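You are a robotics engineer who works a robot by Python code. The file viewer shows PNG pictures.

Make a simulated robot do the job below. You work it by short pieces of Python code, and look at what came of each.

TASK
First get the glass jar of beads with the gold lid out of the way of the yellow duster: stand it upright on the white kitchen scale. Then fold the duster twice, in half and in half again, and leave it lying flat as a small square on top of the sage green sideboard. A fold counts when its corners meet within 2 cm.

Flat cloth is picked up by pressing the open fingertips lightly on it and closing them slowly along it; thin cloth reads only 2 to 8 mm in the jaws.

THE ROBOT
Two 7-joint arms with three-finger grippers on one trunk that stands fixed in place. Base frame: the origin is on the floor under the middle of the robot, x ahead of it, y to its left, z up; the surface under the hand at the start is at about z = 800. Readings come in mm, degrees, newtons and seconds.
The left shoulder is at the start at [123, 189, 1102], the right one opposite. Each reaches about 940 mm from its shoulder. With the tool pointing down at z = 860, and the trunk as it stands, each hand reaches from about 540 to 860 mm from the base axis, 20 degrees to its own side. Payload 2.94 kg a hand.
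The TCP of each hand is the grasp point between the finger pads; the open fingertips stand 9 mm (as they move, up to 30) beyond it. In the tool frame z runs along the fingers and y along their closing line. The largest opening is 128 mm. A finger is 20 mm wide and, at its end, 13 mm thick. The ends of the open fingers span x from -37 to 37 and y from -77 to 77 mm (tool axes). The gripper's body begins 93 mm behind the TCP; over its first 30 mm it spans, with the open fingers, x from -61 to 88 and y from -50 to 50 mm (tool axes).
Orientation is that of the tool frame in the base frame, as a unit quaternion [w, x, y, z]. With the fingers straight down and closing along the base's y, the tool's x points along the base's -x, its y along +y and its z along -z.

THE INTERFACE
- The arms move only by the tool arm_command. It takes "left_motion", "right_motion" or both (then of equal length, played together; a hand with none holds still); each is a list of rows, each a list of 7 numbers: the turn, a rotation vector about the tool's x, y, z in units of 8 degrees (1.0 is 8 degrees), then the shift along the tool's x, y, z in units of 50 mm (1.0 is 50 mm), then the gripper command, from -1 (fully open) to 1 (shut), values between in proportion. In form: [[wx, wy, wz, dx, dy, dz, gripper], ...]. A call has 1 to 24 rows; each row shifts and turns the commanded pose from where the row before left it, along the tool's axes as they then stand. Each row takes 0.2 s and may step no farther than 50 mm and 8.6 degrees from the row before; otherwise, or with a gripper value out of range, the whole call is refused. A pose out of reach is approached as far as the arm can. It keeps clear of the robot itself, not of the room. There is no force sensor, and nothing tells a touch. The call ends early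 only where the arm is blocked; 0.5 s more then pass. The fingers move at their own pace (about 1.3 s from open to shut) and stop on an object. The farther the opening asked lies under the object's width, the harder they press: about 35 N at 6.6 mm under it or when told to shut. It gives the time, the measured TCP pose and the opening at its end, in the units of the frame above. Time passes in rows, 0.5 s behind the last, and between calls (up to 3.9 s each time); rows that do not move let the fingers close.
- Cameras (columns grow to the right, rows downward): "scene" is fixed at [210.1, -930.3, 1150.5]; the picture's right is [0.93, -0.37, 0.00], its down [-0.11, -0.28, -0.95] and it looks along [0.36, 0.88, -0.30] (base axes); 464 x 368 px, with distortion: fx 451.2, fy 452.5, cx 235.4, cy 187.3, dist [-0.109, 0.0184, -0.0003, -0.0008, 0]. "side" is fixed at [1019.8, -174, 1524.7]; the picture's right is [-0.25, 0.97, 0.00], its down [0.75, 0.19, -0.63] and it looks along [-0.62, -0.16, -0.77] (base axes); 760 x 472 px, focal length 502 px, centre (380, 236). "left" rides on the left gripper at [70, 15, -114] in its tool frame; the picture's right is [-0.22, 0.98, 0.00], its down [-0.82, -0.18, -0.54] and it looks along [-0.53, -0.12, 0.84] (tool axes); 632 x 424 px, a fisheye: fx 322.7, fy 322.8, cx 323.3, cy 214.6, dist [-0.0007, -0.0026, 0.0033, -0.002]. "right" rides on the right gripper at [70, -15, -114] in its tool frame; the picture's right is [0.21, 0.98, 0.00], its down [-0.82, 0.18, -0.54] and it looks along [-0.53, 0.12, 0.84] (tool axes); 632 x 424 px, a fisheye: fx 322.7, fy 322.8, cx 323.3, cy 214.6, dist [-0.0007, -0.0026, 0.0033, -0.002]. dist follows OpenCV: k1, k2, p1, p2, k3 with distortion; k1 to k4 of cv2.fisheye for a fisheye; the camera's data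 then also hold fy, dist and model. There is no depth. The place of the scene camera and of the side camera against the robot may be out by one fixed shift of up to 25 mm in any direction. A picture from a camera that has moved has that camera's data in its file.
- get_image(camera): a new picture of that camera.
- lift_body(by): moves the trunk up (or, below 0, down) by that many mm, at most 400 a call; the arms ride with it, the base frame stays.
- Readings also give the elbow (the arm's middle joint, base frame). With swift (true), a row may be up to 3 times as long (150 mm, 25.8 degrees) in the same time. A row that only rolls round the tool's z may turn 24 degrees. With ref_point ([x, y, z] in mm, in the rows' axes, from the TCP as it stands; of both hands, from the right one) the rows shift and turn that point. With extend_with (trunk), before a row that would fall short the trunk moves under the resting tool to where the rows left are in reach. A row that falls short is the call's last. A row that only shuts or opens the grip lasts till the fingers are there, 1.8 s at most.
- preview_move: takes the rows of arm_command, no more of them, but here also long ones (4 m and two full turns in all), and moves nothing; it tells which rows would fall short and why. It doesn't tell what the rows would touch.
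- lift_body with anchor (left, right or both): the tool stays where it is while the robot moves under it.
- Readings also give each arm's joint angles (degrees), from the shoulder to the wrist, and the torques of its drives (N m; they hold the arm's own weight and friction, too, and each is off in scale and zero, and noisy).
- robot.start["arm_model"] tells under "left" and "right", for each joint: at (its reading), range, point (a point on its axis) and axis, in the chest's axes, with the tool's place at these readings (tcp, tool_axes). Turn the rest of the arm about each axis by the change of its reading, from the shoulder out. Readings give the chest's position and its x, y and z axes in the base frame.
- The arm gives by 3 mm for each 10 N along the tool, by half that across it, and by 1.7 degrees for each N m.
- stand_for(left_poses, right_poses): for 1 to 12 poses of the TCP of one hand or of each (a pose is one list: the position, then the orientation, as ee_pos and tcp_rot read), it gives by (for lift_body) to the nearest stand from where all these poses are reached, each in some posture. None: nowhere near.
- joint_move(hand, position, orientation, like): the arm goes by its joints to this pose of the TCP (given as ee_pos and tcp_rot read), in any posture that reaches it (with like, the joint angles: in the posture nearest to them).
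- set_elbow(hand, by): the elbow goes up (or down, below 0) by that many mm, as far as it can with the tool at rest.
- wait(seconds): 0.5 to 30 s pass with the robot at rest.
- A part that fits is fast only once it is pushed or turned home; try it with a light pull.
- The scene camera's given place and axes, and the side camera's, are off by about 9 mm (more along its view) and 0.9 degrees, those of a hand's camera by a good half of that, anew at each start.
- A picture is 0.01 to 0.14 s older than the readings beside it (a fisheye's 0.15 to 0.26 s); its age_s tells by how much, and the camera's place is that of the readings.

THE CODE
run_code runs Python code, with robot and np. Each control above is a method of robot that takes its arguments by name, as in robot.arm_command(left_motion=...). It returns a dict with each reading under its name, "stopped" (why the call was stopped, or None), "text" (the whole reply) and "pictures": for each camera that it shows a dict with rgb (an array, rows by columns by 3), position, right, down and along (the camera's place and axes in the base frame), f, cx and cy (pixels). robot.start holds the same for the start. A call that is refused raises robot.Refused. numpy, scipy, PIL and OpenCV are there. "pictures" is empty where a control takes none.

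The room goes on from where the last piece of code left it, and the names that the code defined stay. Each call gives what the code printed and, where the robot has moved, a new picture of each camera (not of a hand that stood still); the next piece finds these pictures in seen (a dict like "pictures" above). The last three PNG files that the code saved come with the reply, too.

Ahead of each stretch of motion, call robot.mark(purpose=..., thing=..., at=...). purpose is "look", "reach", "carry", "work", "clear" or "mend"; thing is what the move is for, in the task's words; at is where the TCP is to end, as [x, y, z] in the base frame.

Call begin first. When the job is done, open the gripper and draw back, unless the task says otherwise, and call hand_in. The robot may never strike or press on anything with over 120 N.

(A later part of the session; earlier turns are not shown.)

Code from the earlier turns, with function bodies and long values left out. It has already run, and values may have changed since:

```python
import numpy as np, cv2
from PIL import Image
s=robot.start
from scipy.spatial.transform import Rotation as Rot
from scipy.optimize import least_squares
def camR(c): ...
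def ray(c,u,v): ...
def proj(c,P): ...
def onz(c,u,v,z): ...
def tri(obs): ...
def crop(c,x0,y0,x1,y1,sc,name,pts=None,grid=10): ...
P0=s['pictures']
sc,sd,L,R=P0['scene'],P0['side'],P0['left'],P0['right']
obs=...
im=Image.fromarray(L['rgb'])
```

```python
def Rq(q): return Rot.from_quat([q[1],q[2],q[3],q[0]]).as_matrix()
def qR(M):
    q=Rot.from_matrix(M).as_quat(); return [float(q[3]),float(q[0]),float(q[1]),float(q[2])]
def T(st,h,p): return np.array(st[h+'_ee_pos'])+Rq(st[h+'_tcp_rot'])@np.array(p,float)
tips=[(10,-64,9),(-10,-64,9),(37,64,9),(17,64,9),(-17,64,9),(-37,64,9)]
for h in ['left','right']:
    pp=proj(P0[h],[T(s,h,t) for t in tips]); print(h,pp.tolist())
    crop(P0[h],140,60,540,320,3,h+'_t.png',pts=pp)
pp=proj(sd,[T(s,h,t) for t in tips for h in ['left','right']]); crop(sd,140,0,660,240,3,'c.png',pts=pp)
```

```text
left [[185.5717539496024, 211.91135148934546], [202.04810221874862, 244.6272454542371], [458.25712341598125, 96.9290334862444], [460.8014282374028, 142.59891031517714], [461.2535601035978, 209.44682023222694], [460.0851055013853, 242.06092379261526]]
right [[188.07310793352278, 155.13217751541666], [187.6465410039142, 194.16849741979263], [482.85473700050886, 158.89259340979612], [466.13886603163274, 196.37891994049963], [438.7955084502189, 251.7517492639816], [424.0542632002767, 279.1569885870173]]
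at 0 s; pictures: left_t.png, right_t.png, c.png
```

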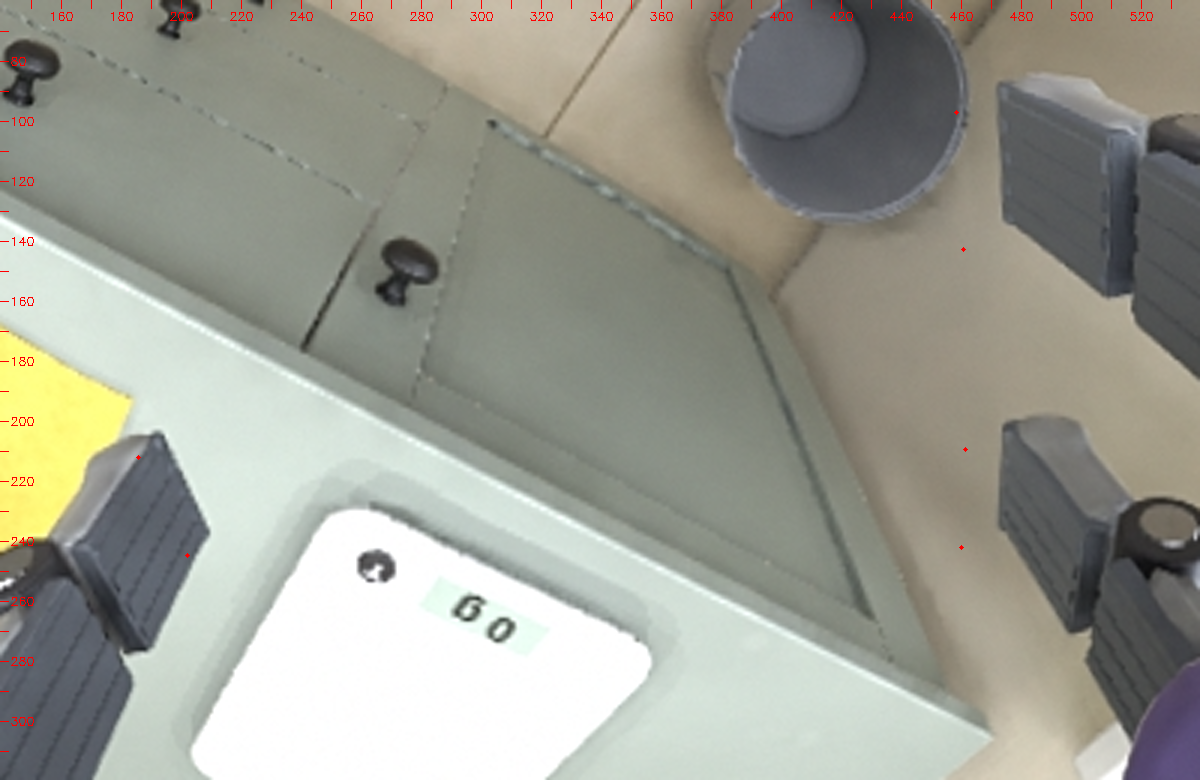

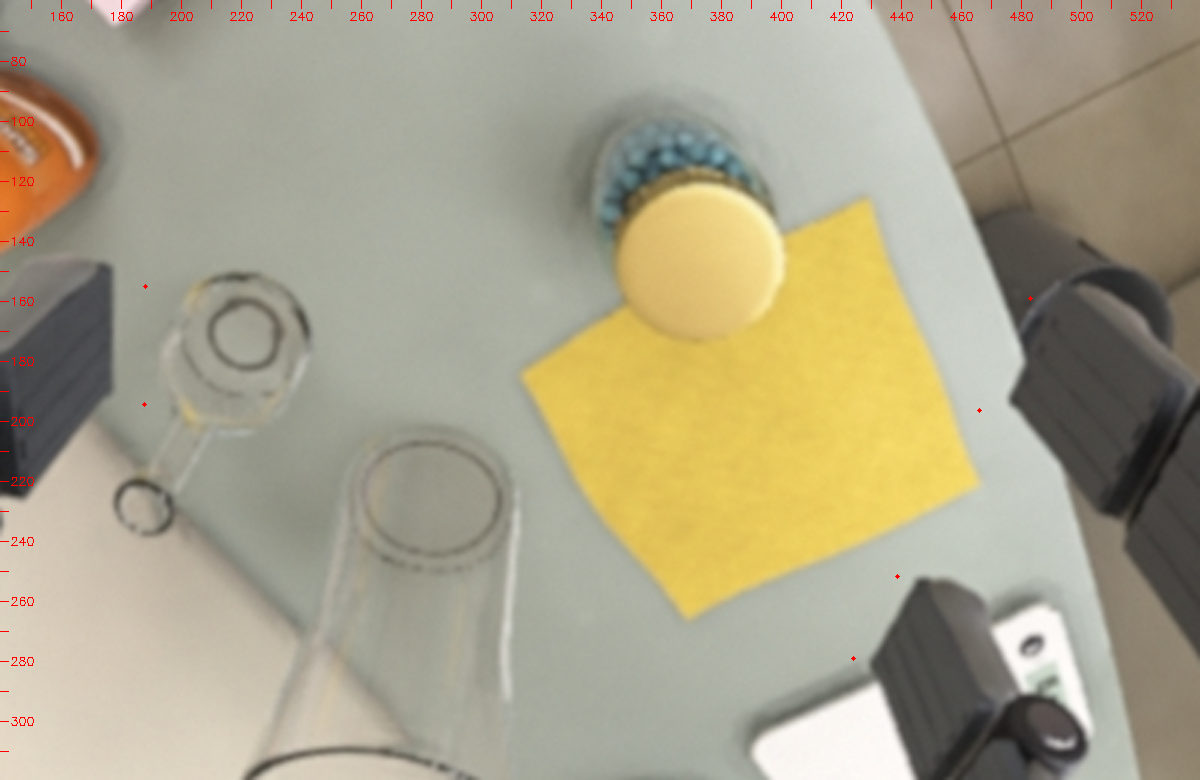

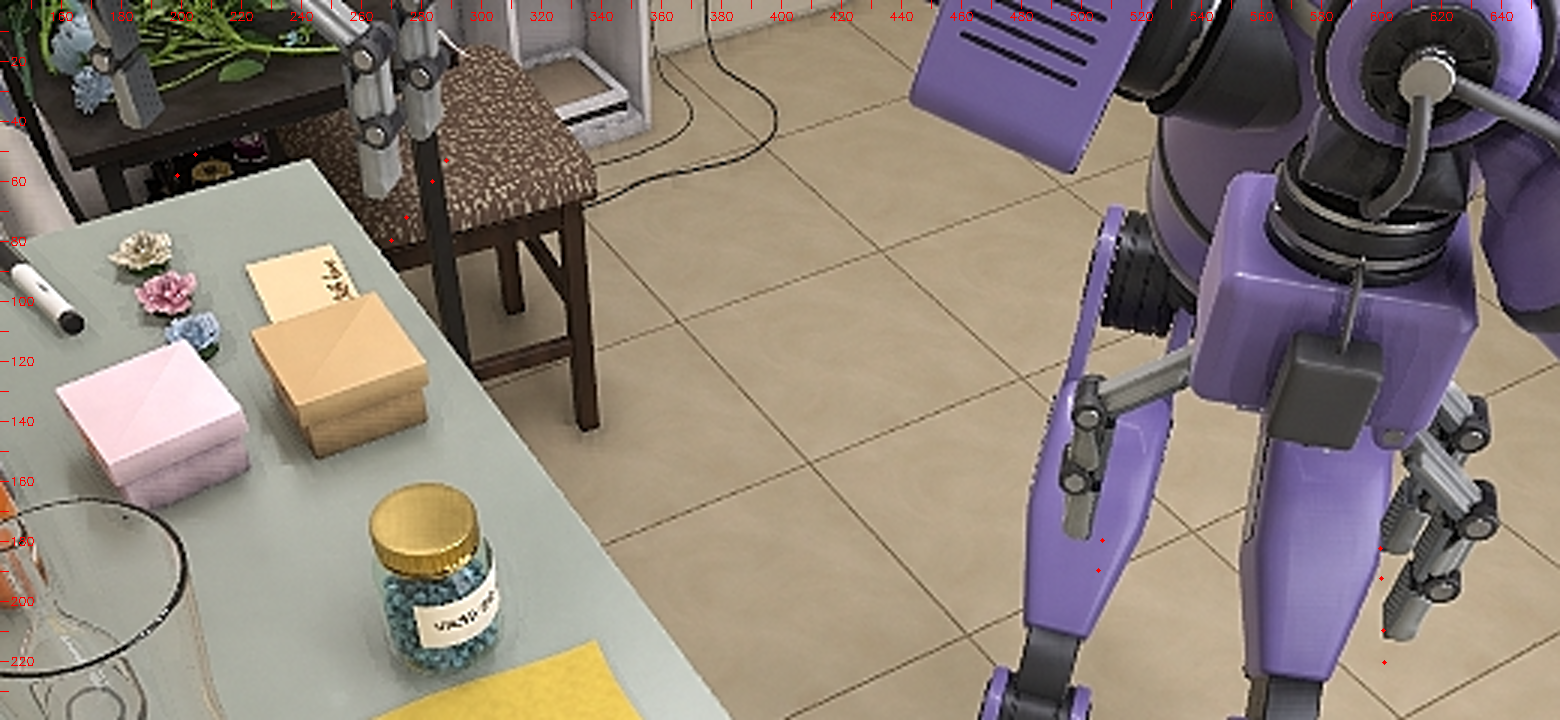

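```python
tipobs={'left':[(193.5,204),(209.5,237),(473,87.5),(474,133.5),(475,201),(473,235)],
'right':[(177,148),(177,190.5),None,(476,192.5),(446,252.5),(430,281)]}
# points: name -> list of (cam, pic, uv); plane flag
pts={'A':[('side',(338.3,212.7)),('right',(429.5,125.5)),('left',(76,127.5)),('scene',(244.3,285))],
'B':[('side',(386.2,286.8)),('right',(466.5,220.3)),('left',(184,192))],
'C':[('side',(280.5,333.3)),('right',(369,266.3)),('scene',(396.8,252.2))],
'D':[('side',(241.5,249.7)),('right',(312.8,184.7)),('left',(61.5,222.5)),('scene',(381,313.8))],
'lid':[('side',(280.5,172.7)),('right',(373.3,146.7)),('scene',(290,243.3))],
'btn':[('side',(426.5,344.3)),('right',(483.3,274.3)),('left',(265,248.3)),('scene',(309.2,202))],
'logo':[('side',(339.5,438.5)),('right',(411.5,325.7)),('left',(250,329.3)),('scene',(402,204))],
'tcorner':[('right',(522.5,337)),('left',(470.5,305)),('scene',(321,164.5))],
'vbase':[('side',(203.3,284.7)),('right',(283.5,225.3)),('left',(75,263))],
'vtop':[('side',(159.5,195.3)),('right',(266,337.5))],
'pink':[('side',(179,162.3)),('right',(132,19.5))],
}
del pts['pink']
flat=['A','B','C','D','tcorner']
fixed=[('scene','right',(27,64,9),(230,65)),('scene','right',(-27,64,9),(278.5,63.7)),('scene','right',(0,-75,9),(333.5,73)),
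('scene','left',(27,64,9),(181.5,94)),('scene','left',(-27,64,9),(206,92.5)),('scene','left',(0,-75,9),(216.7,101)),
('side','left',(-10,-70,9),(498.5,178.5)),('side','left',(-37,70,9),(606,212)),('side','right',(-37,70,9),(266.5,65.3)),('side','right',(-10,-70,9),(185.5,42))]
cams=['scene','side','left','right']
def corr(c,d):
    # d: 3 translation in camera axes, 3 rotvec (deg) in camera axes
    Rm=camR(c); c2=dict(c); c2['position']=np.array(c['position'])+Rm.T@d[:3]
    R2=Rot.from_rotvec(np.radians(d[3:])).as_matrix()@Rm
    c2['right'],c2['down'],c2['along']=R2; return c2
names=list(pts)
X0=np.array([tri([(P0[c],*p) for c,p in pts[n]])[0] for n in names])
def res(x):
    D={c:x[6*i:6*i+6] for i,c in enumerate(cams)}; zt=x[24]; X=x[25:].reshape(-1,3); r=[]
    C={c:corr(P0[c],D[c]) for c in cams}
    for n,Pn in zip(names,X):
        for c,p in pts[n]: r+=list((proj(C[c],Pn)[0]-p)/0.7)
        if n in flat: r.append((Pn[2]-zt-(0 if n=='tcorner' else 1.5))/1.0)
    for h in tipobs:
        for t,p in zip(tips,tipobs[h]):
            if p: r+=list((proj(C[h],T(s,h,t))[0]-p)/2.5)
    for c,h,t,p in fixed: r+=list((proj(C[c],T(s,h,t))[0]-p)/1.5)
    for c in cams:
        k=(14,0.7) if c in('scene','side') else (4,0.45)
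        r+=list(D[c][:3]/k[0])+list(D[c][3:]/k[1])
    return np.array(r)
x0=np.r_[np.zeros(24),800,X0.ravel()]
sol=least_squares(res,x0); x=sol.x
DC={c:x[6*i:6*i+6] for i,c in enumerate(cams)}
cov=np.linalg.inv(sol.jac.T@sol.jac); sdv=np.sqrt(np.diag(cov))
np.set_printoptions(precision=2)
print(DC,'zt',x[24],sdv[24],'cost',sol.cost,len(sol.fun))
for n,Pn,e in zip(names,x[25:].reshape(-1,3),sdv[25:].reshape(-1,3)): print(n,Pn,e)
print(sol.fun)
```

```text
{'scene': array([-9.36, 18.57, 21.55,  0.55,  0.1 , -0.9 ]), 'side': array([ 7.56,  9.3 , 19.33,  0.38, -0.14,  0.43]), 'left': array([-5.16,  3.87,  3.16, -0.05,  0.15, -0.01]), 'right': array([-0.64,  0.54,  9.38,  0.26, -0.21,  0.14])} zt 797.8807912674035 1.5149601844596636 cost 19.124415269896023 137
A [ 425.33 -396.7   799.1 ] [1.26 1.12 1.46]
B [ 561.19 -269.68  798.81] [1.35 1.07 1.54]
C [ 689.19 -407.38  800.12] [1.64 1.28 1.6 ]
D [ 553.59 -535.23  799.67] [1.46 1.18 1.62]
lid [ 444.29 -489.53  898.7 ] [1.05 0.94 1.35]
btn [ 657.46 -183.88  816.8 ] [1.43 1.04 1.56]
logo [ 821.58 -269.02  816.38] [1.72 1.32 1.94]
tcorner [874.69 111.86 797.71] [3.41 2.47 1.8 ]
vbase [ 636.42 -566.35  800.37] [1.65 1.39 2.06]
vtop [ 636.62 -566.26 1014.89] [1.61 1.08 1.4 ]
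[ 0.2   0.5  -0.03 -0.57 -0.28  0.24  0.08 -0.53 -0.28  0.29 -0.44  0.12
  0.   -0.14  0.5  -0.57  0.16  0.67 -0.44 -0.74 -0.23 -0.04  0.74 -0.24
  0.86  0.13 -0.66 -0.28  0.04 -0.03 -0.26  0.29 -0.03 -0.6  -0.13  0.85
 -0.57  0.66 -0.2  -0.07  0.33  0.26  0.06  0.23 -0.24  0.56 -0.33  0.01
  0.66 -0.3   0.09  0.02  0.26 -0.06  0.36  0.19 -0.18 -0.12  0.18 -0.29
 -0.17 -0.23 -0.5  -0.21  0.79  0.6  -0.99  1.07  0.26 -0.91  0.42  0.04
 -0.1   0.2   0.34 -0.19 -0.24  0.3  -0.16 -0.26  0.15 -0.17 -0.04  1.03
  0.06  0.96 -0.22 -0.43  0.25 -0.32 -0.35 -0.33 -0.26  0.17  0.19  0.41
 -0.04  0.22 -0.32  0.05  0.24  0.21  0.2   0.09 -0.03  0.06 -0.24 -0.41
 -0.   -0.73 -0.37 -0.35 -0.59 -0.67  1.33  1.54  0.78  0.15 -1.29  0.54
  0.66  1.38  0.55 -0.19  0.61 -1.29  0.97  0.79 -0.11  0.33 -0.02 -0.16
  0.13  2.35  0.57 -0.47  0.3 ]
at 0 s; pictures: none, as the robot has not moved
```

```python
ZT=798.0
def cc(name,pic): return corr(pic,DC[name])
C0={c:cc(c,P0[c]) for c in cams}
def top(c,z,x0=300,x1=950,y0=-750,y1=-50,k=1.5,name=None,grid=50):
    # image: right = -y ; up = +x
    ys=np.arange(y1,y0,-1/k); xs=np.arange(x1,x0,-1/k)
    Y,X=np.meshgrid(ys,xs); uv=proj(c,np.stack([X.ravel(),Y.ravel(),np.full(X.size,z)],1)).reshape(*X.shape,2).astype(np.float32)
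    im=cv2.remap(np.ascontiguousarray(c['rgb']),uv[...,0],uv[...,1],cv2.INTER_CUBIC)
    if name:
        g=im.copy()
        for xx in range(int(np.ceil(x0/grid))*grid,x1,grid):
            r=int((x1-xx)*k); cv2.line(g,(0,r),(g.shape[1],r),(0,0,255),1); cv2.putText(im,str(xx),(2,r-2),0,.45,(255,0,0),1)
        for yy in range(int(np.ceil(y0/grid))*grid,y1,grid):
            r=int((y1-yy)*k); cv2.line(g,(r,0),(r,g.shape[0]),(0,0,255),1); cv2.putText(im,str(yy),(r+2,12),0,.45,(255,0,0),1)
        Image.fromarray(cv2.addWeighted(im,.75,g,.25,0)).save(name)
    return im
top(C0['side'],799,x0=200,y0=-800,y1=0,name='a.png'); top(C0['left'],816.5,x0=550,x1=1000,y0=-400,y1=50,k=2,name='b.png'); top(C0['right'],799,x0=200,y0=-800,y1=0,name='c.png')
lid=np.array([444.3,-489.5,898.7])
for c,a,b in [('scene',(263.8,245),(316.3,245)),('right',(345.3,147),(401.3,146)),('side',(262.5,175),(299,171))]:
    print('lid dia',np.linalg.norm(onz(C0[c],*a,898)-onz(C0[c],*b,898)))
def lat(c,uv,Pp):
    o,d=ray(c,*uv); n=np.cross(d,[0,0,1]); n/=np.linalg.norm(n); t=((Pp-o)[:2]@d[:2])/(d[:2]@d[:2]); return (o-Pp)@n,(o+t*d)[2]
for uv in [(259.5,275),(319.5,275),(259.7,310),(317,310),(263.8,245),(264,256),(316,256)]: print(uv,lat(C0['scene'],uv,lid))
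V=np.array([636.5,-566.3,800])
for uv in [(117,203),(202,188),(154,255),(210,232),(175,293),(231,277)]: print('vase',uv,lat(C0['side'],uv,V))
for uv in [(425,145),(411,305),(420,260),(425,220)]: print('vase sc',uv,lat(C0['scene'],uv,V))
print('small',tri([(C0['side'],171.3,237),(C0['right'],221.3,171)]),tri([(C0['side'],140.5,177),(C0['right'],187.5,229)]))
```

```text
lid dia 61.45711537688272
lid dia 60.85280467690201
lid dia 62.56442431683709
(259.5, 275) (np.float64(-35.25179132714465), np.float64(856.9721216885213))
(319.5, 275) (np.float64(36.63387399802372), np.float64(860.4800924879418))
(259.7, 310) (np.float64(-34.811456066458774), np.float64(807.5281780381813))
(317, 310) (np.float64(36.0611153773209), np.float64(811.7088335406986))
(263.8, 245) (np.float64(-30.30662859299984), np.float64(896.7454882945401))
(264, 256) (np.float64(-29.982828491427096), np.float64(882.355966189644))
(316, 256) (np.float64(31.35219140849232), np.float64(885.0245424851885))
vase (117, 203) (np.float64(-50.749723646594646), np.float64(1032.9672029710391))
vase (202, 188) (np.float64(53.36807281900902), np.float64(1005.0884250153902))
vase (154, 255) (np.float64(-43.3457287290932), np.float64(916.3360221915533))
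vase (210, 232) (np.float64(41.40302437647329), np.float64(914.8115195941374))
vase (175, 293) (np.float64(-44.3030930338804), np.float64(815.0465684333974))
vase (231, 277) (np.float64(45.69446349231885), np.float64(791.82748399605))
vase sc (425, 145) (np.float64(-52.55357096170711), np.float64(1010.119273883665))
vase sc (411, 305) (np.float64(-45.459936446967234), np.float64(796.9378348314858))
vase sc (420, 260) (np.float64(-42.21376639464074), np.float64(863.3010917808521))
vase sc (425, 220) (np.float64(-42.575726529966346), np.float64(917.5162272568596))
small (array([ 558.55, -671.08,  800.17]), [1.9, 1.9]) (array([ 558.05, -671.03,  949.08]), [0.6, 0.6])
at 0 s; pictures: a.png, b.png, c.png
```

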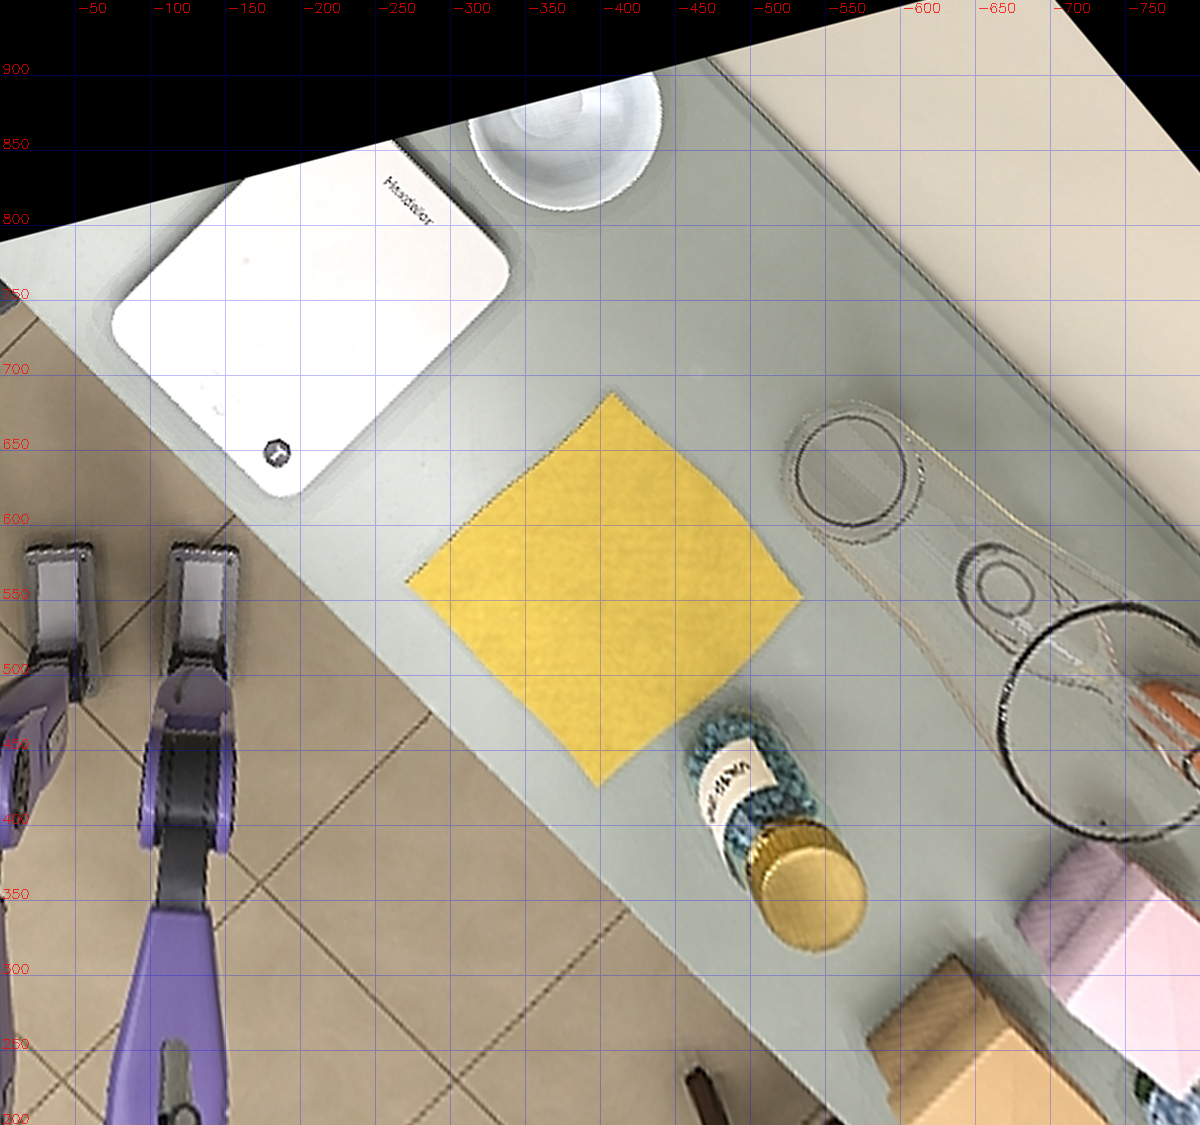

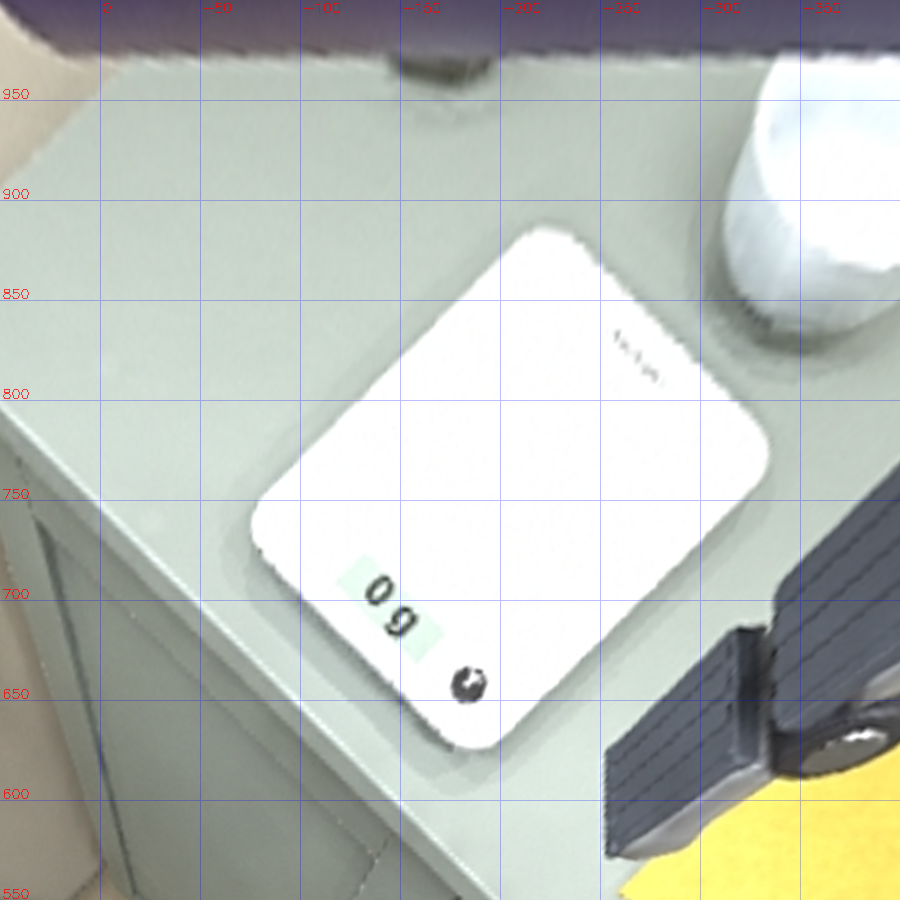

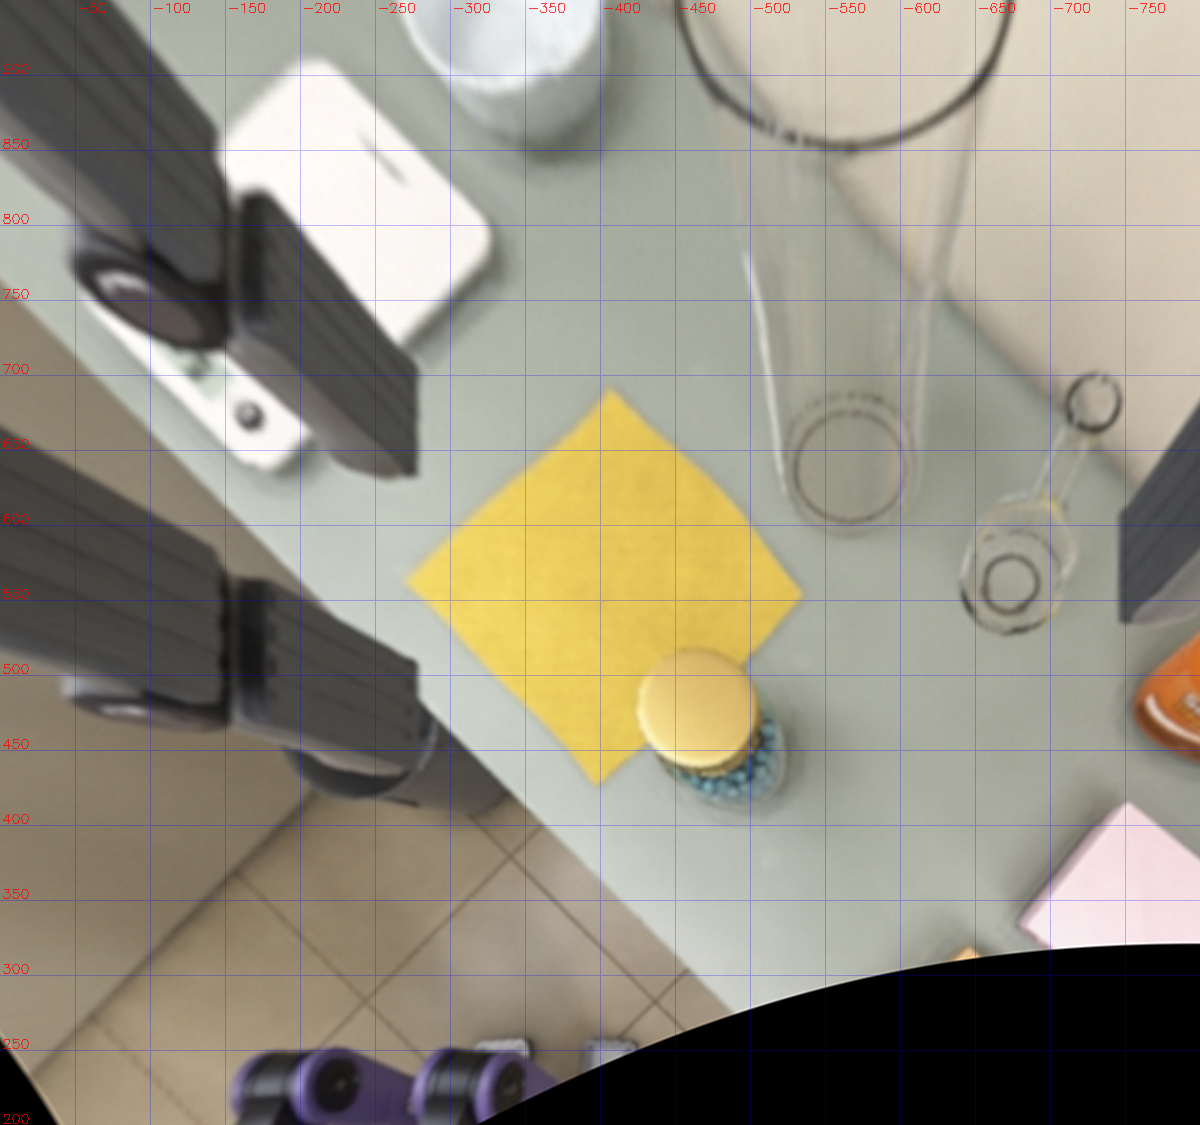

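```python
from scipy.spatial.transform import Slerp
from scipy.interpolate import PchipInterpolator
RD=np.diag([-1.,1,-1])
def Ryaw(a,tilt=0,tiltx=0):
    # tool down, yawed by a; tilt about tool x (deg)
    return Rot.from_euler('z',a,degrees=True).as_matrix()@RD@Rot.from_euler('x',tilt,degrees=True).as_matrix()@Rot.from_euler('y',tiltx,degrees=True).as_matrix()
def gcmd(w): return float(np.clip(1-2*w/128.,-1,1))
cmd={'p':np.array(s['right_ee_pos'],float),'R':Rq(s['right_tcp_rot']),'g':-1.0}
def rows_from(poses,start=None):
    st=start or cmd; p,Rm=st['p'].copy(),st['R'].copy(); rows=[]
    for P,Rn,g in poses:
        d=Rm.T@(np.array(P)-p); w=Rot.from_matrix(Rm.T@Rn).as_rotvec(degrees=True)
        rows.append([*map(float,w/8),*map(float,d/50),float(g)]); p,Rm=np.array(P,float),Rn
    return rows
def path(wps,n,start=None,ease=True):
    # smooth path through waypoints (p,R,g), n rows
    st=start or cmd; W=[(st['p'],st['R'],st['g'])]+list(wps)
    Pp=np.array([w[0] for w in W],float); Rs=Rot.from_matrix([w[1] for w in W]); G=np.array([w[2] for w in W])
    seg=np.linalg.norm(np.diff(Pp,axis=0),axis=1)+np.array([(Rs[i].inv()*Rs[i+1]).magnitude()*180/np.pi*1.5 for i in range(len(W)-1)])+1e-6
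    t=np.r_[0,np.cumsum(seg)]/seg.sum(); t[-1]=1
    f=PchipInterpolator(t,Pp); sl=Slerp(t,Rs)
    q=np.arange(1,n+1)/n
    if ease: q=0.45*q+0.55*(3*q*q-2*q**3)
    q=np.clip(q,0,1)
    return [(f(a),sl(a).as_matrix(),float(np.interp(a,t,G))) for a in q]
last=s
def go(poses):
    global last
    for i in range(0,len(poses),24):
        ch=poses[i:i+24]; r=robot.arm_command(right_motion=rows_from(ch)); last=r
        cmd.update(p=np.array(ch[-1][0],float),R=ch[-1][1],g=ch[-1][2])
        e=np.array(r['right_ee_pos'])-cmd['p']; er=Rot.from_matrix(cmd['R'].T@Rq(r['right_tcp_rot'])).as_rotvec(degrees=True)
        print('t',r['t'],'pos',r['right_ee_pos'],'err',e,'rot err',er,'w',r['right_width'],'stopped',r['stopped'])
        print('  joints',r['right_joint angles'],'tq',r['right_joint torques'],'elbow',r['right_elbow'],'chest',r['chest position'])
        if r['stopped']: print(r['text']); break
    return r
def prev(poses,start=None):
    rows=rows_from(poses,start); a=np.array(rows)
    print('max step mm',np.linalg.norm(a[:,3:6],axis=1).max()*50,'deg',np.linalg.norm(a[:,:3],axis=1).max()*8,len(rows))
    r=robot.preview_move(right_motion=rows); print(r['text'])
Rj=Ryaw(-25)
JAR=np.array([444.5,-489.5,0]); gj=JAR-2.2*Rj[:,1]+[0,0,857]
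SC=np.array([760.,-210,0])
test=[(gj+[0,0,100],Rj,gcmd(105)),(gj,Rj,gcmd(105)),(gj+[0,0,70],Rj,0),(SC+[0,0,930],Rj,0),(SC+[0,0,876],Rj,0),(SC+[0,0,980],Rj,-1),([495,-460,900],Ryaw(-47),0),([495,-460,828],Ryaw(-47),0),([555,-402,920],Ryaw(-47),0),([620,-343,835],Ryaw(-47,35),0),([620,-343,835],Ryaw(-47,-35),0)]
prev(test)
print(Ryaw(-47,35))
```

```text
max step mm 423.52756225238295 deg 70.00000000000001 11
right hand would fall short: row 4, 5, 6, 7, 10, 11 (row 4: joint 2 at its end (1 is at the shoulder); short by 95.0 mm and 0.0 degrees; another posture of the arm reaches the last pose; with extend_with the robot looks for a place from which the rows are in reach)
[[-0.68  0.6  -0.42]
 [ 0.73  0.56 -0.39]
 [ 0.   -0.57 -0.82]]
at 0 s; pictures: scene, side
```

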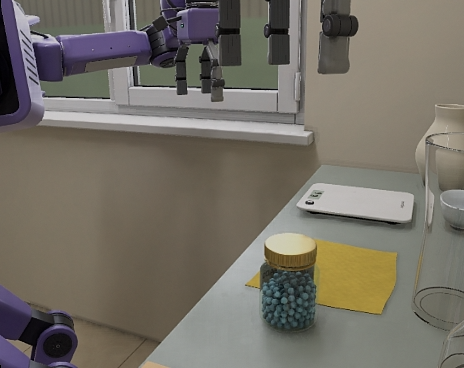

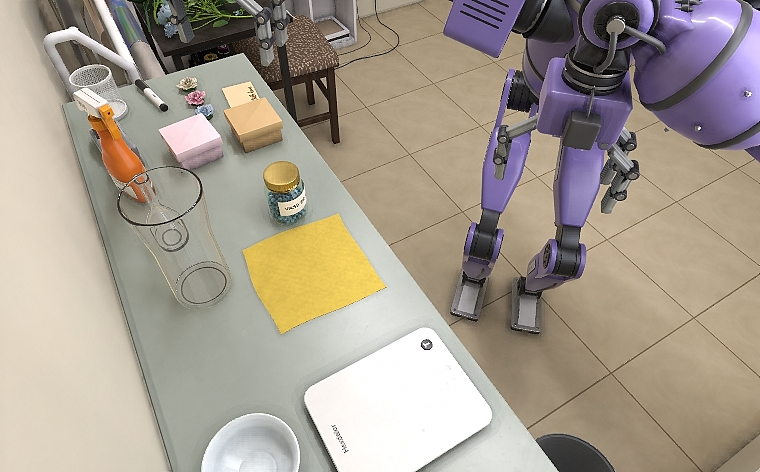

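```python
AM=s['arm_model']
def fk(h,q,st=None):
    st=st or last; m=AM[h]; Rm=np.eye(3); t=np.zeros(3); ps=[]
    for i in range(7):
        p=np.array(m['point'][i]); ps.append(Rm@p+t)
        Ri=Rot.from_rotvec(np.array(m['axis'][i])*np.radians(q[i]-m['at'][i])).as_matrix()
        t=Rm@(p-Ri@p)+t; Rm=Rm@Ri
    Rc=np.array(st['chest axes']).T; pc=np.array(st['chest position'])
    return Rc@(Rm@np.array(m['tcp'])+t)+pc, Rc@Rm@np.array(m['tool_axes']).T, [Rc@p+pc for p in ps]
print(fk('right',s['right_joint angles'])); print(fk('left',s['left_joint angles']))
def ik(h,P,Rt,q0,w=0.02,st=None):
    rg=np.array(AM[h]['range'])
    def f(q):
        p,Rm,_=fk(h,q,st); return np.r_[p-P,Rot.from_matrix(Rt.T@Rm).as_rotvec(degrees=True)*4,w*(q-q0)]
    r=least_squares(f,np.clip(q0,rg[:,0]+.1,rg[:,1]-.1),bounds=(rg[:,0],rg[:,1])); return r.x,np.linalg.norm(r.fun[:6])
np.set_printoptions(precision=0)
for q0 in [np.array(s['right_joint angles']),np.array([127,84,-69,90,105,-115,4.6]),np.array([100,60,-45,80,105,-100,4.6])]:
    q=q0
    for P,Rt,g in test:
        q,e=ik('right',np.array(P),Rt,q); print(np.array(P),q,round(e,1),'elbow',fk('right',q)[2][3])
    print()
np.set_printoptions(precision=2)
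```

```text
(array([ 400.02, -553.99, 1112.47]), array([[-1.,  0., -0.],
       [ 0.,  1.,  0.],
       [ 0.,  0., -1.]]), [array([  89.4 , -125.9 , 1085.96]), array([  79.87, -196.4 , 1102.24]), array([  76.85, -302.6 , 1127.71]), array([  97.91, -547.91, 1200.2 ]), array([ 193.97, -570.55, 1253.17]), array([ 400.08, -554.02, 1350.47]), array([ 400.07, -553.99, 1295.47])])
(array([ 483.9 ,  -61.85, 1030.5 ]), array([[-1.,  0., -0.],
       [ 0.,  1.,  0.],
       [ 0.,  0., -1.]]), [array([  89.35,  125.3 , 1085.96]), array([ 122.27,  188.61, 1101.17]), array([ 228.72,  212.74, 1103.04]), array([ 483.2 ,  241.56, 1121.47]), array([ 504.49,  143.71, 1171.52]), array([ 483.86,  -62.14, 1268.5 ]), array([ 483.87,  -62.07, 1213.49])])
[ 444. -491.  957.] [-61.  97.  95. 105. 105. -88.  40.] 0.0 elbow [ 111. -547. 1200.]
[ 444. -491.  857.] [-66. 100.  85. 107. 101. -71.  40.] 0.0 elbow [ 126. -546. 1196.]
[ 444. -491.  927.] [-62.  98.  92. 106. 104. -83.  40.] 0.0 elbow [ 112. -547. 1200.]
[ 760. -210.  930.] [-52. 147.  90.  72. 103. -76.  56.] 62.6 elbow [ 376. -398. 1175.]
[ 760. -210.  876.] [-57. 147.  90.  73. 101. -71.  57.] 65.5 elbow [ 377. -403. 1155.]
[ 760. -210.  980.] [-47. 147.  90.  70. 105. -80.  56.] 63.0 elbow [ 374. -393. 1193.]
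[ 495 -460  900] [-55. 107.  83. 101. 103. -80.  66.] 0.0 elbow [ 171. -540. 1188.]
[ 495 -460  828] [-60. 110.  77. 101. 101. -69.  66.] 0.0 elbow [ 187. -536. 1182.]
[ 555 -402  920] [-51. 118.  84.  95. 104. -83.  72.] 0.0 elbow [ 238. -514. 1189.]
[ 620 -343  835] [ -64.  147.   90.   73.   91. -103.   77.] 39.0 elbow [ 375. -410. 1128.]
[ 620 -343  835] [-66. 117.  79.  98. 121. -33.  54.] 0.0 elbow [ 226. -524. 1170.]

[ 444. -491.  957.] [120. 124. -85. 110. 106. -88.  39.] 0.0 elbow [ 110. -541. 1198.]
[ 444. -491.  857.] [113. 121. -95. 113. 101. -72.  39.] 0.0 elbow [ 125. -542. 1196.]
[ 444. -491.  927.] [117. 124. -87. 112. 104. -83.  39.] 0.0 elbow [ 111. -541. 1199.]
[ 760. -210.  930.] [128.  58. -88.  59. 103. -89.  53.] 0.0 elbow [ 449. -340. 1166.]
[ 760. -210.  876.] [123.  58. -89.  60. 102. -84.  54.] 0.0 elbow [ 451. -343. 1142.]
[ 760. -210.  980.] [132.  58. -88.  56. 104. -94.  52.] 0.0 elbow [ 447. -333. 1188.]
[ 495 -460  900] [124. 114. -96. 108. 102. -80.  66.] 0.0 elbow [ 171. -541. 1188.]
[ 495 -460  828] [ 119.  111. -102.  108.   99.  -69.   67.] 0.0 elbow [ 188. -539. 1182.]
[ 555 -402  920] [128. 103. -95. 103. 103. -83.  73.] 0.0 elbow [ 242. -523. 1191.]
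[ 620 -343  835] [ 123.   64. -104.   72.  100. -103.   77.] 0.0 elbow [ 430. -382. 1142.]
[ 620 -343  835] [ 115.  104. -102.  106.  118.  -32.   57.] 0.0 elbow [ 229. -531. 1172.]

[ 444. -491.  957.] [ 95. 125. -65. 110. 111. -82.  36.] 0.0 elbow [ 110. -529. 1232.]
[ 444. -491.  857.] [ 89. 122. -74. 112. 106. -67.  38.] 0.0 elbow [ 133. -534. 1221.]
[ 444. -491.  927.] [ 93. 125. -68. 111. 110. -77.  37.] 0.0 elbow [ 115. -530. 1231.]
[ 760. -210.  930.] [123.  58. -77.  59.  96. -93.  54.] 0.0 elbow [ 451. -343. 1145.]
[ 760. -210.  876.] [118.  57. -78.  60.  95. -89.  54.] 0.0 elbow [ 451. -347. 1120.]
[ 760. -210.  980.] [127.  57. -77.  56.  96. -98.  52.] 0.0 elbow [ 451. -335. 1167.]
[ 495 -460  900] [117. 114. -89. 108. 103. -80.  66.] 0.0 elbow [ 171. -540. 1191.]
[ 495 -460  828] [111. 111. -94. 108. 100. -69.  67.] 0.0 elbow [ 188. -539. 1183.]
[ 555 -402  920] [121. 103. -88. 103. 103. -84.  73.] 0.0 elbow [ 242. -524. 1186.]
[ 620 -343  835] [ 120.   65.  -99.   72.   97. -105.   78.] 0.0 elbow [ 428. -387. 1131.]
[ 620 -343  835] [111. 104. -98. 106. 118. -33.  57.] 0.0 elbow [ 228. -532. 1170.]
at 0 s; pictures: none, as the robot has not moved
```

```python
np.set_printoptions(precision=0)
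q0=np.array(s['right_joint angles'])
for end in [gj*[1,1,0]+[0,0,1070],gj*[1,1,0]+[0,0,1040]]:
  for seed in [[128,110,-70,105,105,-105,39],[110,120,-55,105,105,-105,39]]:
    q1,e=ik('right',end,Rj,np.array(seed,float)); print('end',end,q1,e)
    for a in np.linspace(0,1,9):
        p,Rm,ps=fk('right',q0+(q1-q0)*a); print('  ',p,'z-axis',np.round(Rm[:,2]*100),'elbow',ps[3])
np.set_printoptions(precision=2)
def pose7(p,Rm): return [*map(float,p),*qR(Rm)]
print(robot.stand_for(right_poses=[pose7(p,Rm) for p,Rm,g in test])['text'])
```

```text
end [ 444. -491. 1070.] [ 127.  121.  -73.  103.  109. -107.   39.] 0.0008589838465991382
   [ 400. -554. 1112.] z-axis [  -0.    0. -100.] elbow [  98. -548. 1200.]
   [ 427. -526. 1076.] z-axis [  -2.    5. -100.] elbow [ 125. -552. 1174.]
   [ 454. -494. 1057.] z-axis [  -4.    5. -100.] elbow [ 155. -549. 1165.]
   [ 475. -468. 1055.] z-axis [  -5.    1. -100.] elbow [ 180. -543. 1171.]
   [ 486. -456. 1063.] z-axis [  -4.   -4. -100.] elbow [ 191. -536. 1188.]
   [ 487. -457. 1076.] z-axis [  -3.   -9. -100.] elbow [ 188. -531. 1206.]
   [ 477. -468. 1087.] z-axis [ -2. -10. -99.] elbow [ 173. -531. 1218.]
   [ 461. -483. 1086.] z-axis [  -1.   -7. -100.] elbow [ 150. -534. 1216.]
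   [ 444. -491. 1070.] z-axis [  -0.   -0. -100.] elbow [ 128. -541. 1199.]
end [ 444. -491. 1070.] [ 109.  122.  -59.  102.  112. -104.   38.] 0.001086736910387754
   [ 400. -554. 1112.] z-axis [  -0.    0. -100.] elbow [  98. -548. 1200.]
   [ 428. -524. 1076.] z-axis [  -2.    5. -100.] elbow [ 125. -551. 1177.]
   [ 455. -492. 1057.] z-axis [  -4.    5. -100.] elbow [ 154. -549. 1169.]
   [ 475. -465. 1052.] z-axis [  -5.    2. -100.] elbow [ 178. -542. 1175.]
   [ 486. -450. 1057.] z-axis [  -5.   -2. -100.] elbow [ 190. -535. 1191.]
   [ 488. -449. 1068.] z-axis [  -4.   -6. -100.] elbow [ 188. -529. 1210.]
   [ 480. -460. 1078.] z-axis [  -3.   -8. -100.] elbow [ 173. -527. 1225.]
   [ 464. -477. 1081.] z-axis [  -1.   -6. -100.] elbow [ 149. -529. 1229.]
   [ 444. -491. 1070.] z-axis [  -0.   -0. -100.] elbow [ 121. -535. 1218.]
end [ 444. -491. 1040.] [ 125.  122.  -76.  105.  108. -102.   39.] 0.0015798818744266687
   [ 400. -554. 1112.] z-axis [  -0.    0. -100.] elbow [  98. -548. 1200.]
   [ 429. -524. 1072.] z-axis [  -2.    4. -100.] elbow [ 126. -552. 1174.]
   [ 458. -491. 1051.] z-axis [  -4.    4. -100.] elbow [ 157. -549. 1166.]
   [ 479. -465. 1046.] z-axis [  -5.   -0. -100.] elbow [ 181. -542. 1174.]
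   [ 490. -453. 1051.] z-axis [  -4.   -6. -100.] elbow [ 191. -535. 1191.]
   [ 490. -455. 1061.] z-axis [ -3. -10. -99.] elbow [ 187. -530. 1209.]
   [ 479. -469. 1067.] z-axis [ -2. -12. -99.] elbow [ 169. -530. 1221.]
   [ 462. -485. 1062.] z-axis [  -1.   -8. -100.] elbow [ 143. -534. 1218.]
   [ 444. -491. 1040.] z-axis [  -0.   -0. -100.] elbow [ 119. -541. 1198.]
end [ 444. -491. 1040.] [108. 123. -63. 105. 112. -98.  37.] 0.00196226619689388
   [ 400. -554. 1112.] z-axis [  -0.    0. -100.] elbow [  98. -548. 1200.]
   [ 430. -522. 1073.] z-axis [  -2.    5. -100.] elbow [ 126. -551. 1177.]
   [ 458. -488. 1050.] z-axis [  -4.    5. -100.] elbow [ 156. -548. 1170.]
   [ 479. -460. 1042.] z-axis [  -5.    1. -100.] elbow [ 179. -541. 1177.]
   [ 490. -446. 1043.] z-axis [  -5.   -3. -100.] elbow [ 191. -534. 1194.]
   [ 491. -447. 1051.] z-axis [  -4.   -8. -100.] elbow [ 187. -528. 1214.]
   [ 482. -459. 1057.] z-axis [  -3.  -10. -100.] elbow [ 170. -526. 1228.]
   [ 465. -478. 1056.] z-axis [  -1.   -7. -100.] elbow [ 144. -529. 1232.]
   [ 444. -491. 1040.] z-axis [  -0.   -0. -100.] elbow [ 114. -535. 1219.]
by: None
at 0 s; pictures: scene, side
```

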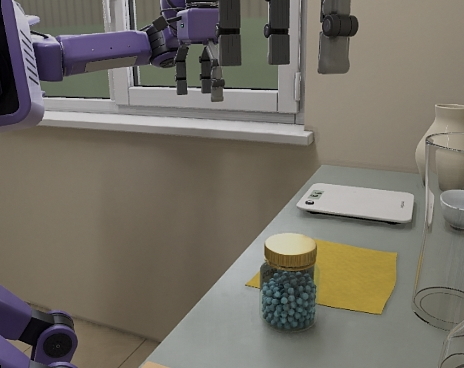

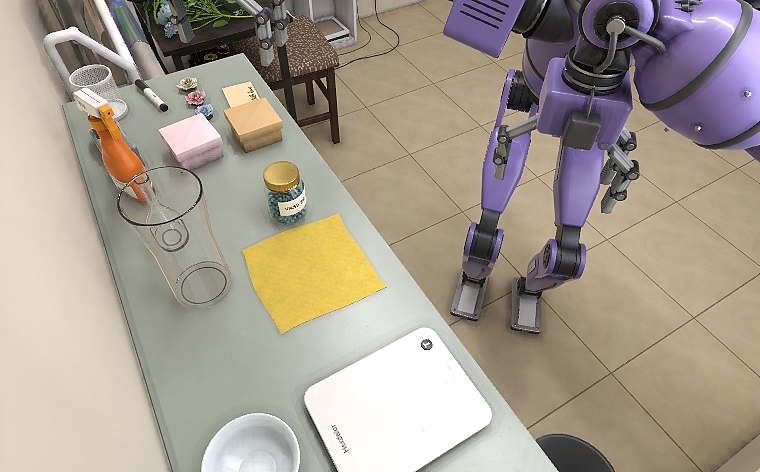

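```python
for p,Rm,g in test:
    print(np.array(p),Rm[:,2],robot.stand_for(right_poses=[pose7(p,Rm)])['text'])
```

```text
[ 443.57 -491.49  957.  ] [ 0.  0. -1.] by: 0.0
[ 443.57 -491.49  857.  ] [ 0.  0. -1.] by: 0.0
[ 443.57 -491.49  927.  ] [ 0.  0. -1.] by: 0.0
[ 760. -210.  930.] [ 0.  0. -1.] by: None
[ 760. -210.  876.] [ 0.  0. -1.] by: -100.0
[ 760. -210.  980.] [ 0.  0. -1.] by: None
[ 495 -460  900] [ 0.  0. -1.] by: 0.0
[ 495 -460  828] [ 0.  0. -1.] by: 0.0
[ 555 -402  920] [ 0.  0. -1.] by: 0.0
[ 620 -343  835] [-0.42 -0.39 -0.82] by: -200.0
[ 620 -343  835] [ 0.42  0.39 -0.82] by: 0.0
at 0 s; pictures: scene, side
```

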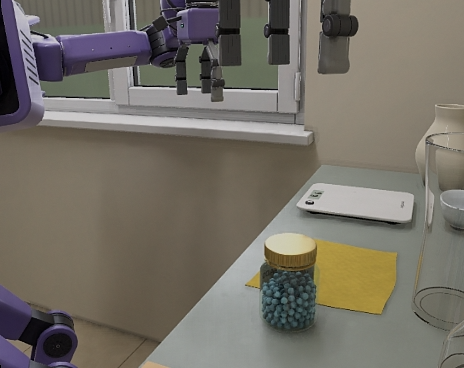

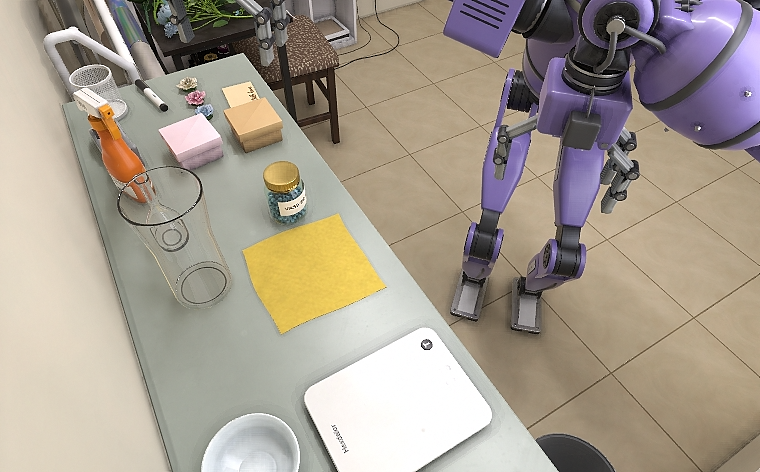

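```python
prev(test[:4]); prev(test[:5])
prev(test[:3]+[(SC+[0,0,876],Ryaw(0),0)])
prev(test[:3]+[(SC+[0,0,876],Ryaw(-47),0)])
prev([test[7],test[8],test[9]])
```

```text
max step mm 423.52756225238295 deg 24.999999999999996 4
right hand would fall short: row 4 (row 4: joint 2 at its end (1 is at the shoulder); short by 95.0 mm and 0.0 degrees; another posture of the arm reaches the last pose; with extend_with the robot looks for a place from which the rows are in reach)
max step mm 423.52756225238295 deg 24.999999999999996 5
right hand would fall short: row 4, 5 (row 4: joint 2 at its end (1 is at the shoulder); short by 95.0 mm and 0.0 degrees; another posture of the arm reaches the last pose; with extend_with the robot looks for a place from which the rows are in reach)
max step mm 426.5766003749457 deg 24.999999999999996 4
right hand would fall short: row 4 (row 4: joint 2 at its end (1 is at the shoulder); short by 98.0 mm and 6.0 degrees; another posture of the arm reaches the last pose; with extend_with the robot looks for a place from which the rows are in reach)
max step mm 426.5766003749457 deg 24.999999999999996 4
right hand would fall short: row 4 (row 4: joint 2 at its end (1 is at the shoulder); short by 98.0 mm and 5.0 degrees; another posture of the arm reaches the last pose; with extend_with the robot looks for a place from which the rows are in reach)
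max step mm 313.73034599796046 deg 47.0 3
right hand would fall short: row 3 (row 3: joint 2 at its end (1 is at the shoulder); short by 30.0 mm and 9.0 degrees; another posture of the arm reaches the last pose; with extend_with the robot looks for a place from which the rows are in reach)
at 0 s; pictures: scene, side
```

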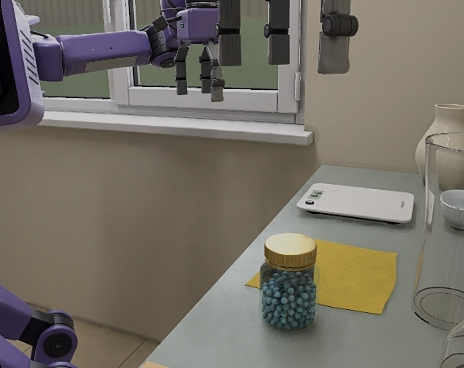

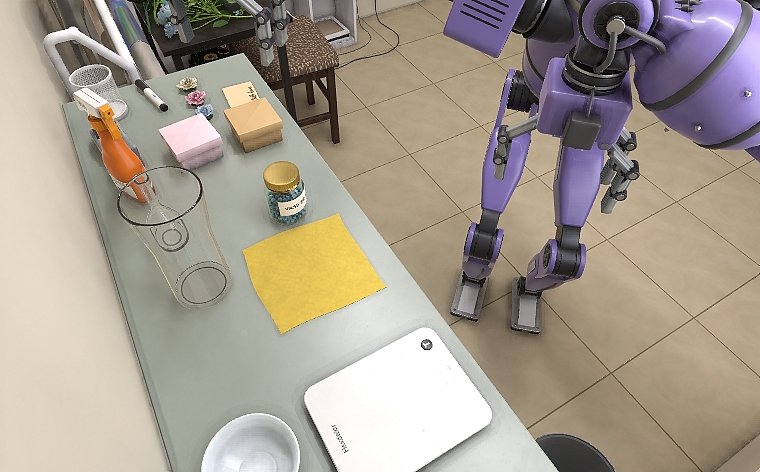

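```python
robot.mark(purpose='reach',thing='glass jar of beads',at=[float(a) for a in gj])
pre=gj*[1,1,0]+[0,0,1055]
q1,e=ik('right',pre,Rj,np.array([122,120,-72,104,109,-104,39.])); print(q1,e)
r=robot.joint_move(hand='right',position=[float(a) for a in pre],orientation=qR(Rj),like=[float(a) for a in q1]); last=r
print(r['text'])
cmd.update(p=pre.copy(),R=Rj,g=-1.0)
prev(test[:10])
```

```text
[ 122.43  121.56  -71.65  103.96  109.08 -103.91   38.84] 0.000152628424014597
t: 6.8
left_ee_pos: [484.4, -62.3, 1031.7]
left_tcp_rot: [0.0, -0.001, 1.0, 0.0]
left_width: 127.8
left_joint angles: [120.8, 39.3, -48.4, 106.2, 98.9, -115.4, 95.7]
left_joint torques: [21.22, 6.4, 8.87, -0.64, 0.08, -0.24, 0.15]
left_elbow: [482.4, 239.7, 1121.2]
right_ee_pos: [443.4, -491.1, 1055.2]
right_tcp_rot: [0.001, 0.216, 0.976, -0.002]
right_width: 128.1
right_joint angles: [3.9, 98.0, 58.7, 98.9, 101.4, -116.2, 43.1]
right_joint torques: [6.31, 17.62, 10.92, -1.08, 0.16, 0.09, -0.11]
right_elbow: [152.4, -556.4, 1140.0]
trunk travel left (down, up): [-300.0, 247.0]
chest position: [72.7, -0.3, 1097.4]
chest axes: [[0.8238, 0.0001, -0.5669], [-0.0001, 1.0, 0.0], [0.5669, 0.0, 0.8238]]
max step mm 423.52756225238295 deg 35.0 10
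right hand would fall short: row 4, 5, 6, 7, 10 (row 4: joint 2 at its end (1 is at the shoulder); short by 96.0 mm and 0.0 degrees; another posture of the arm reaches the last pose; with extend_with the robot looks for a place from which the rows are in reach)
at 7 s; pictures: scene, right, side
```

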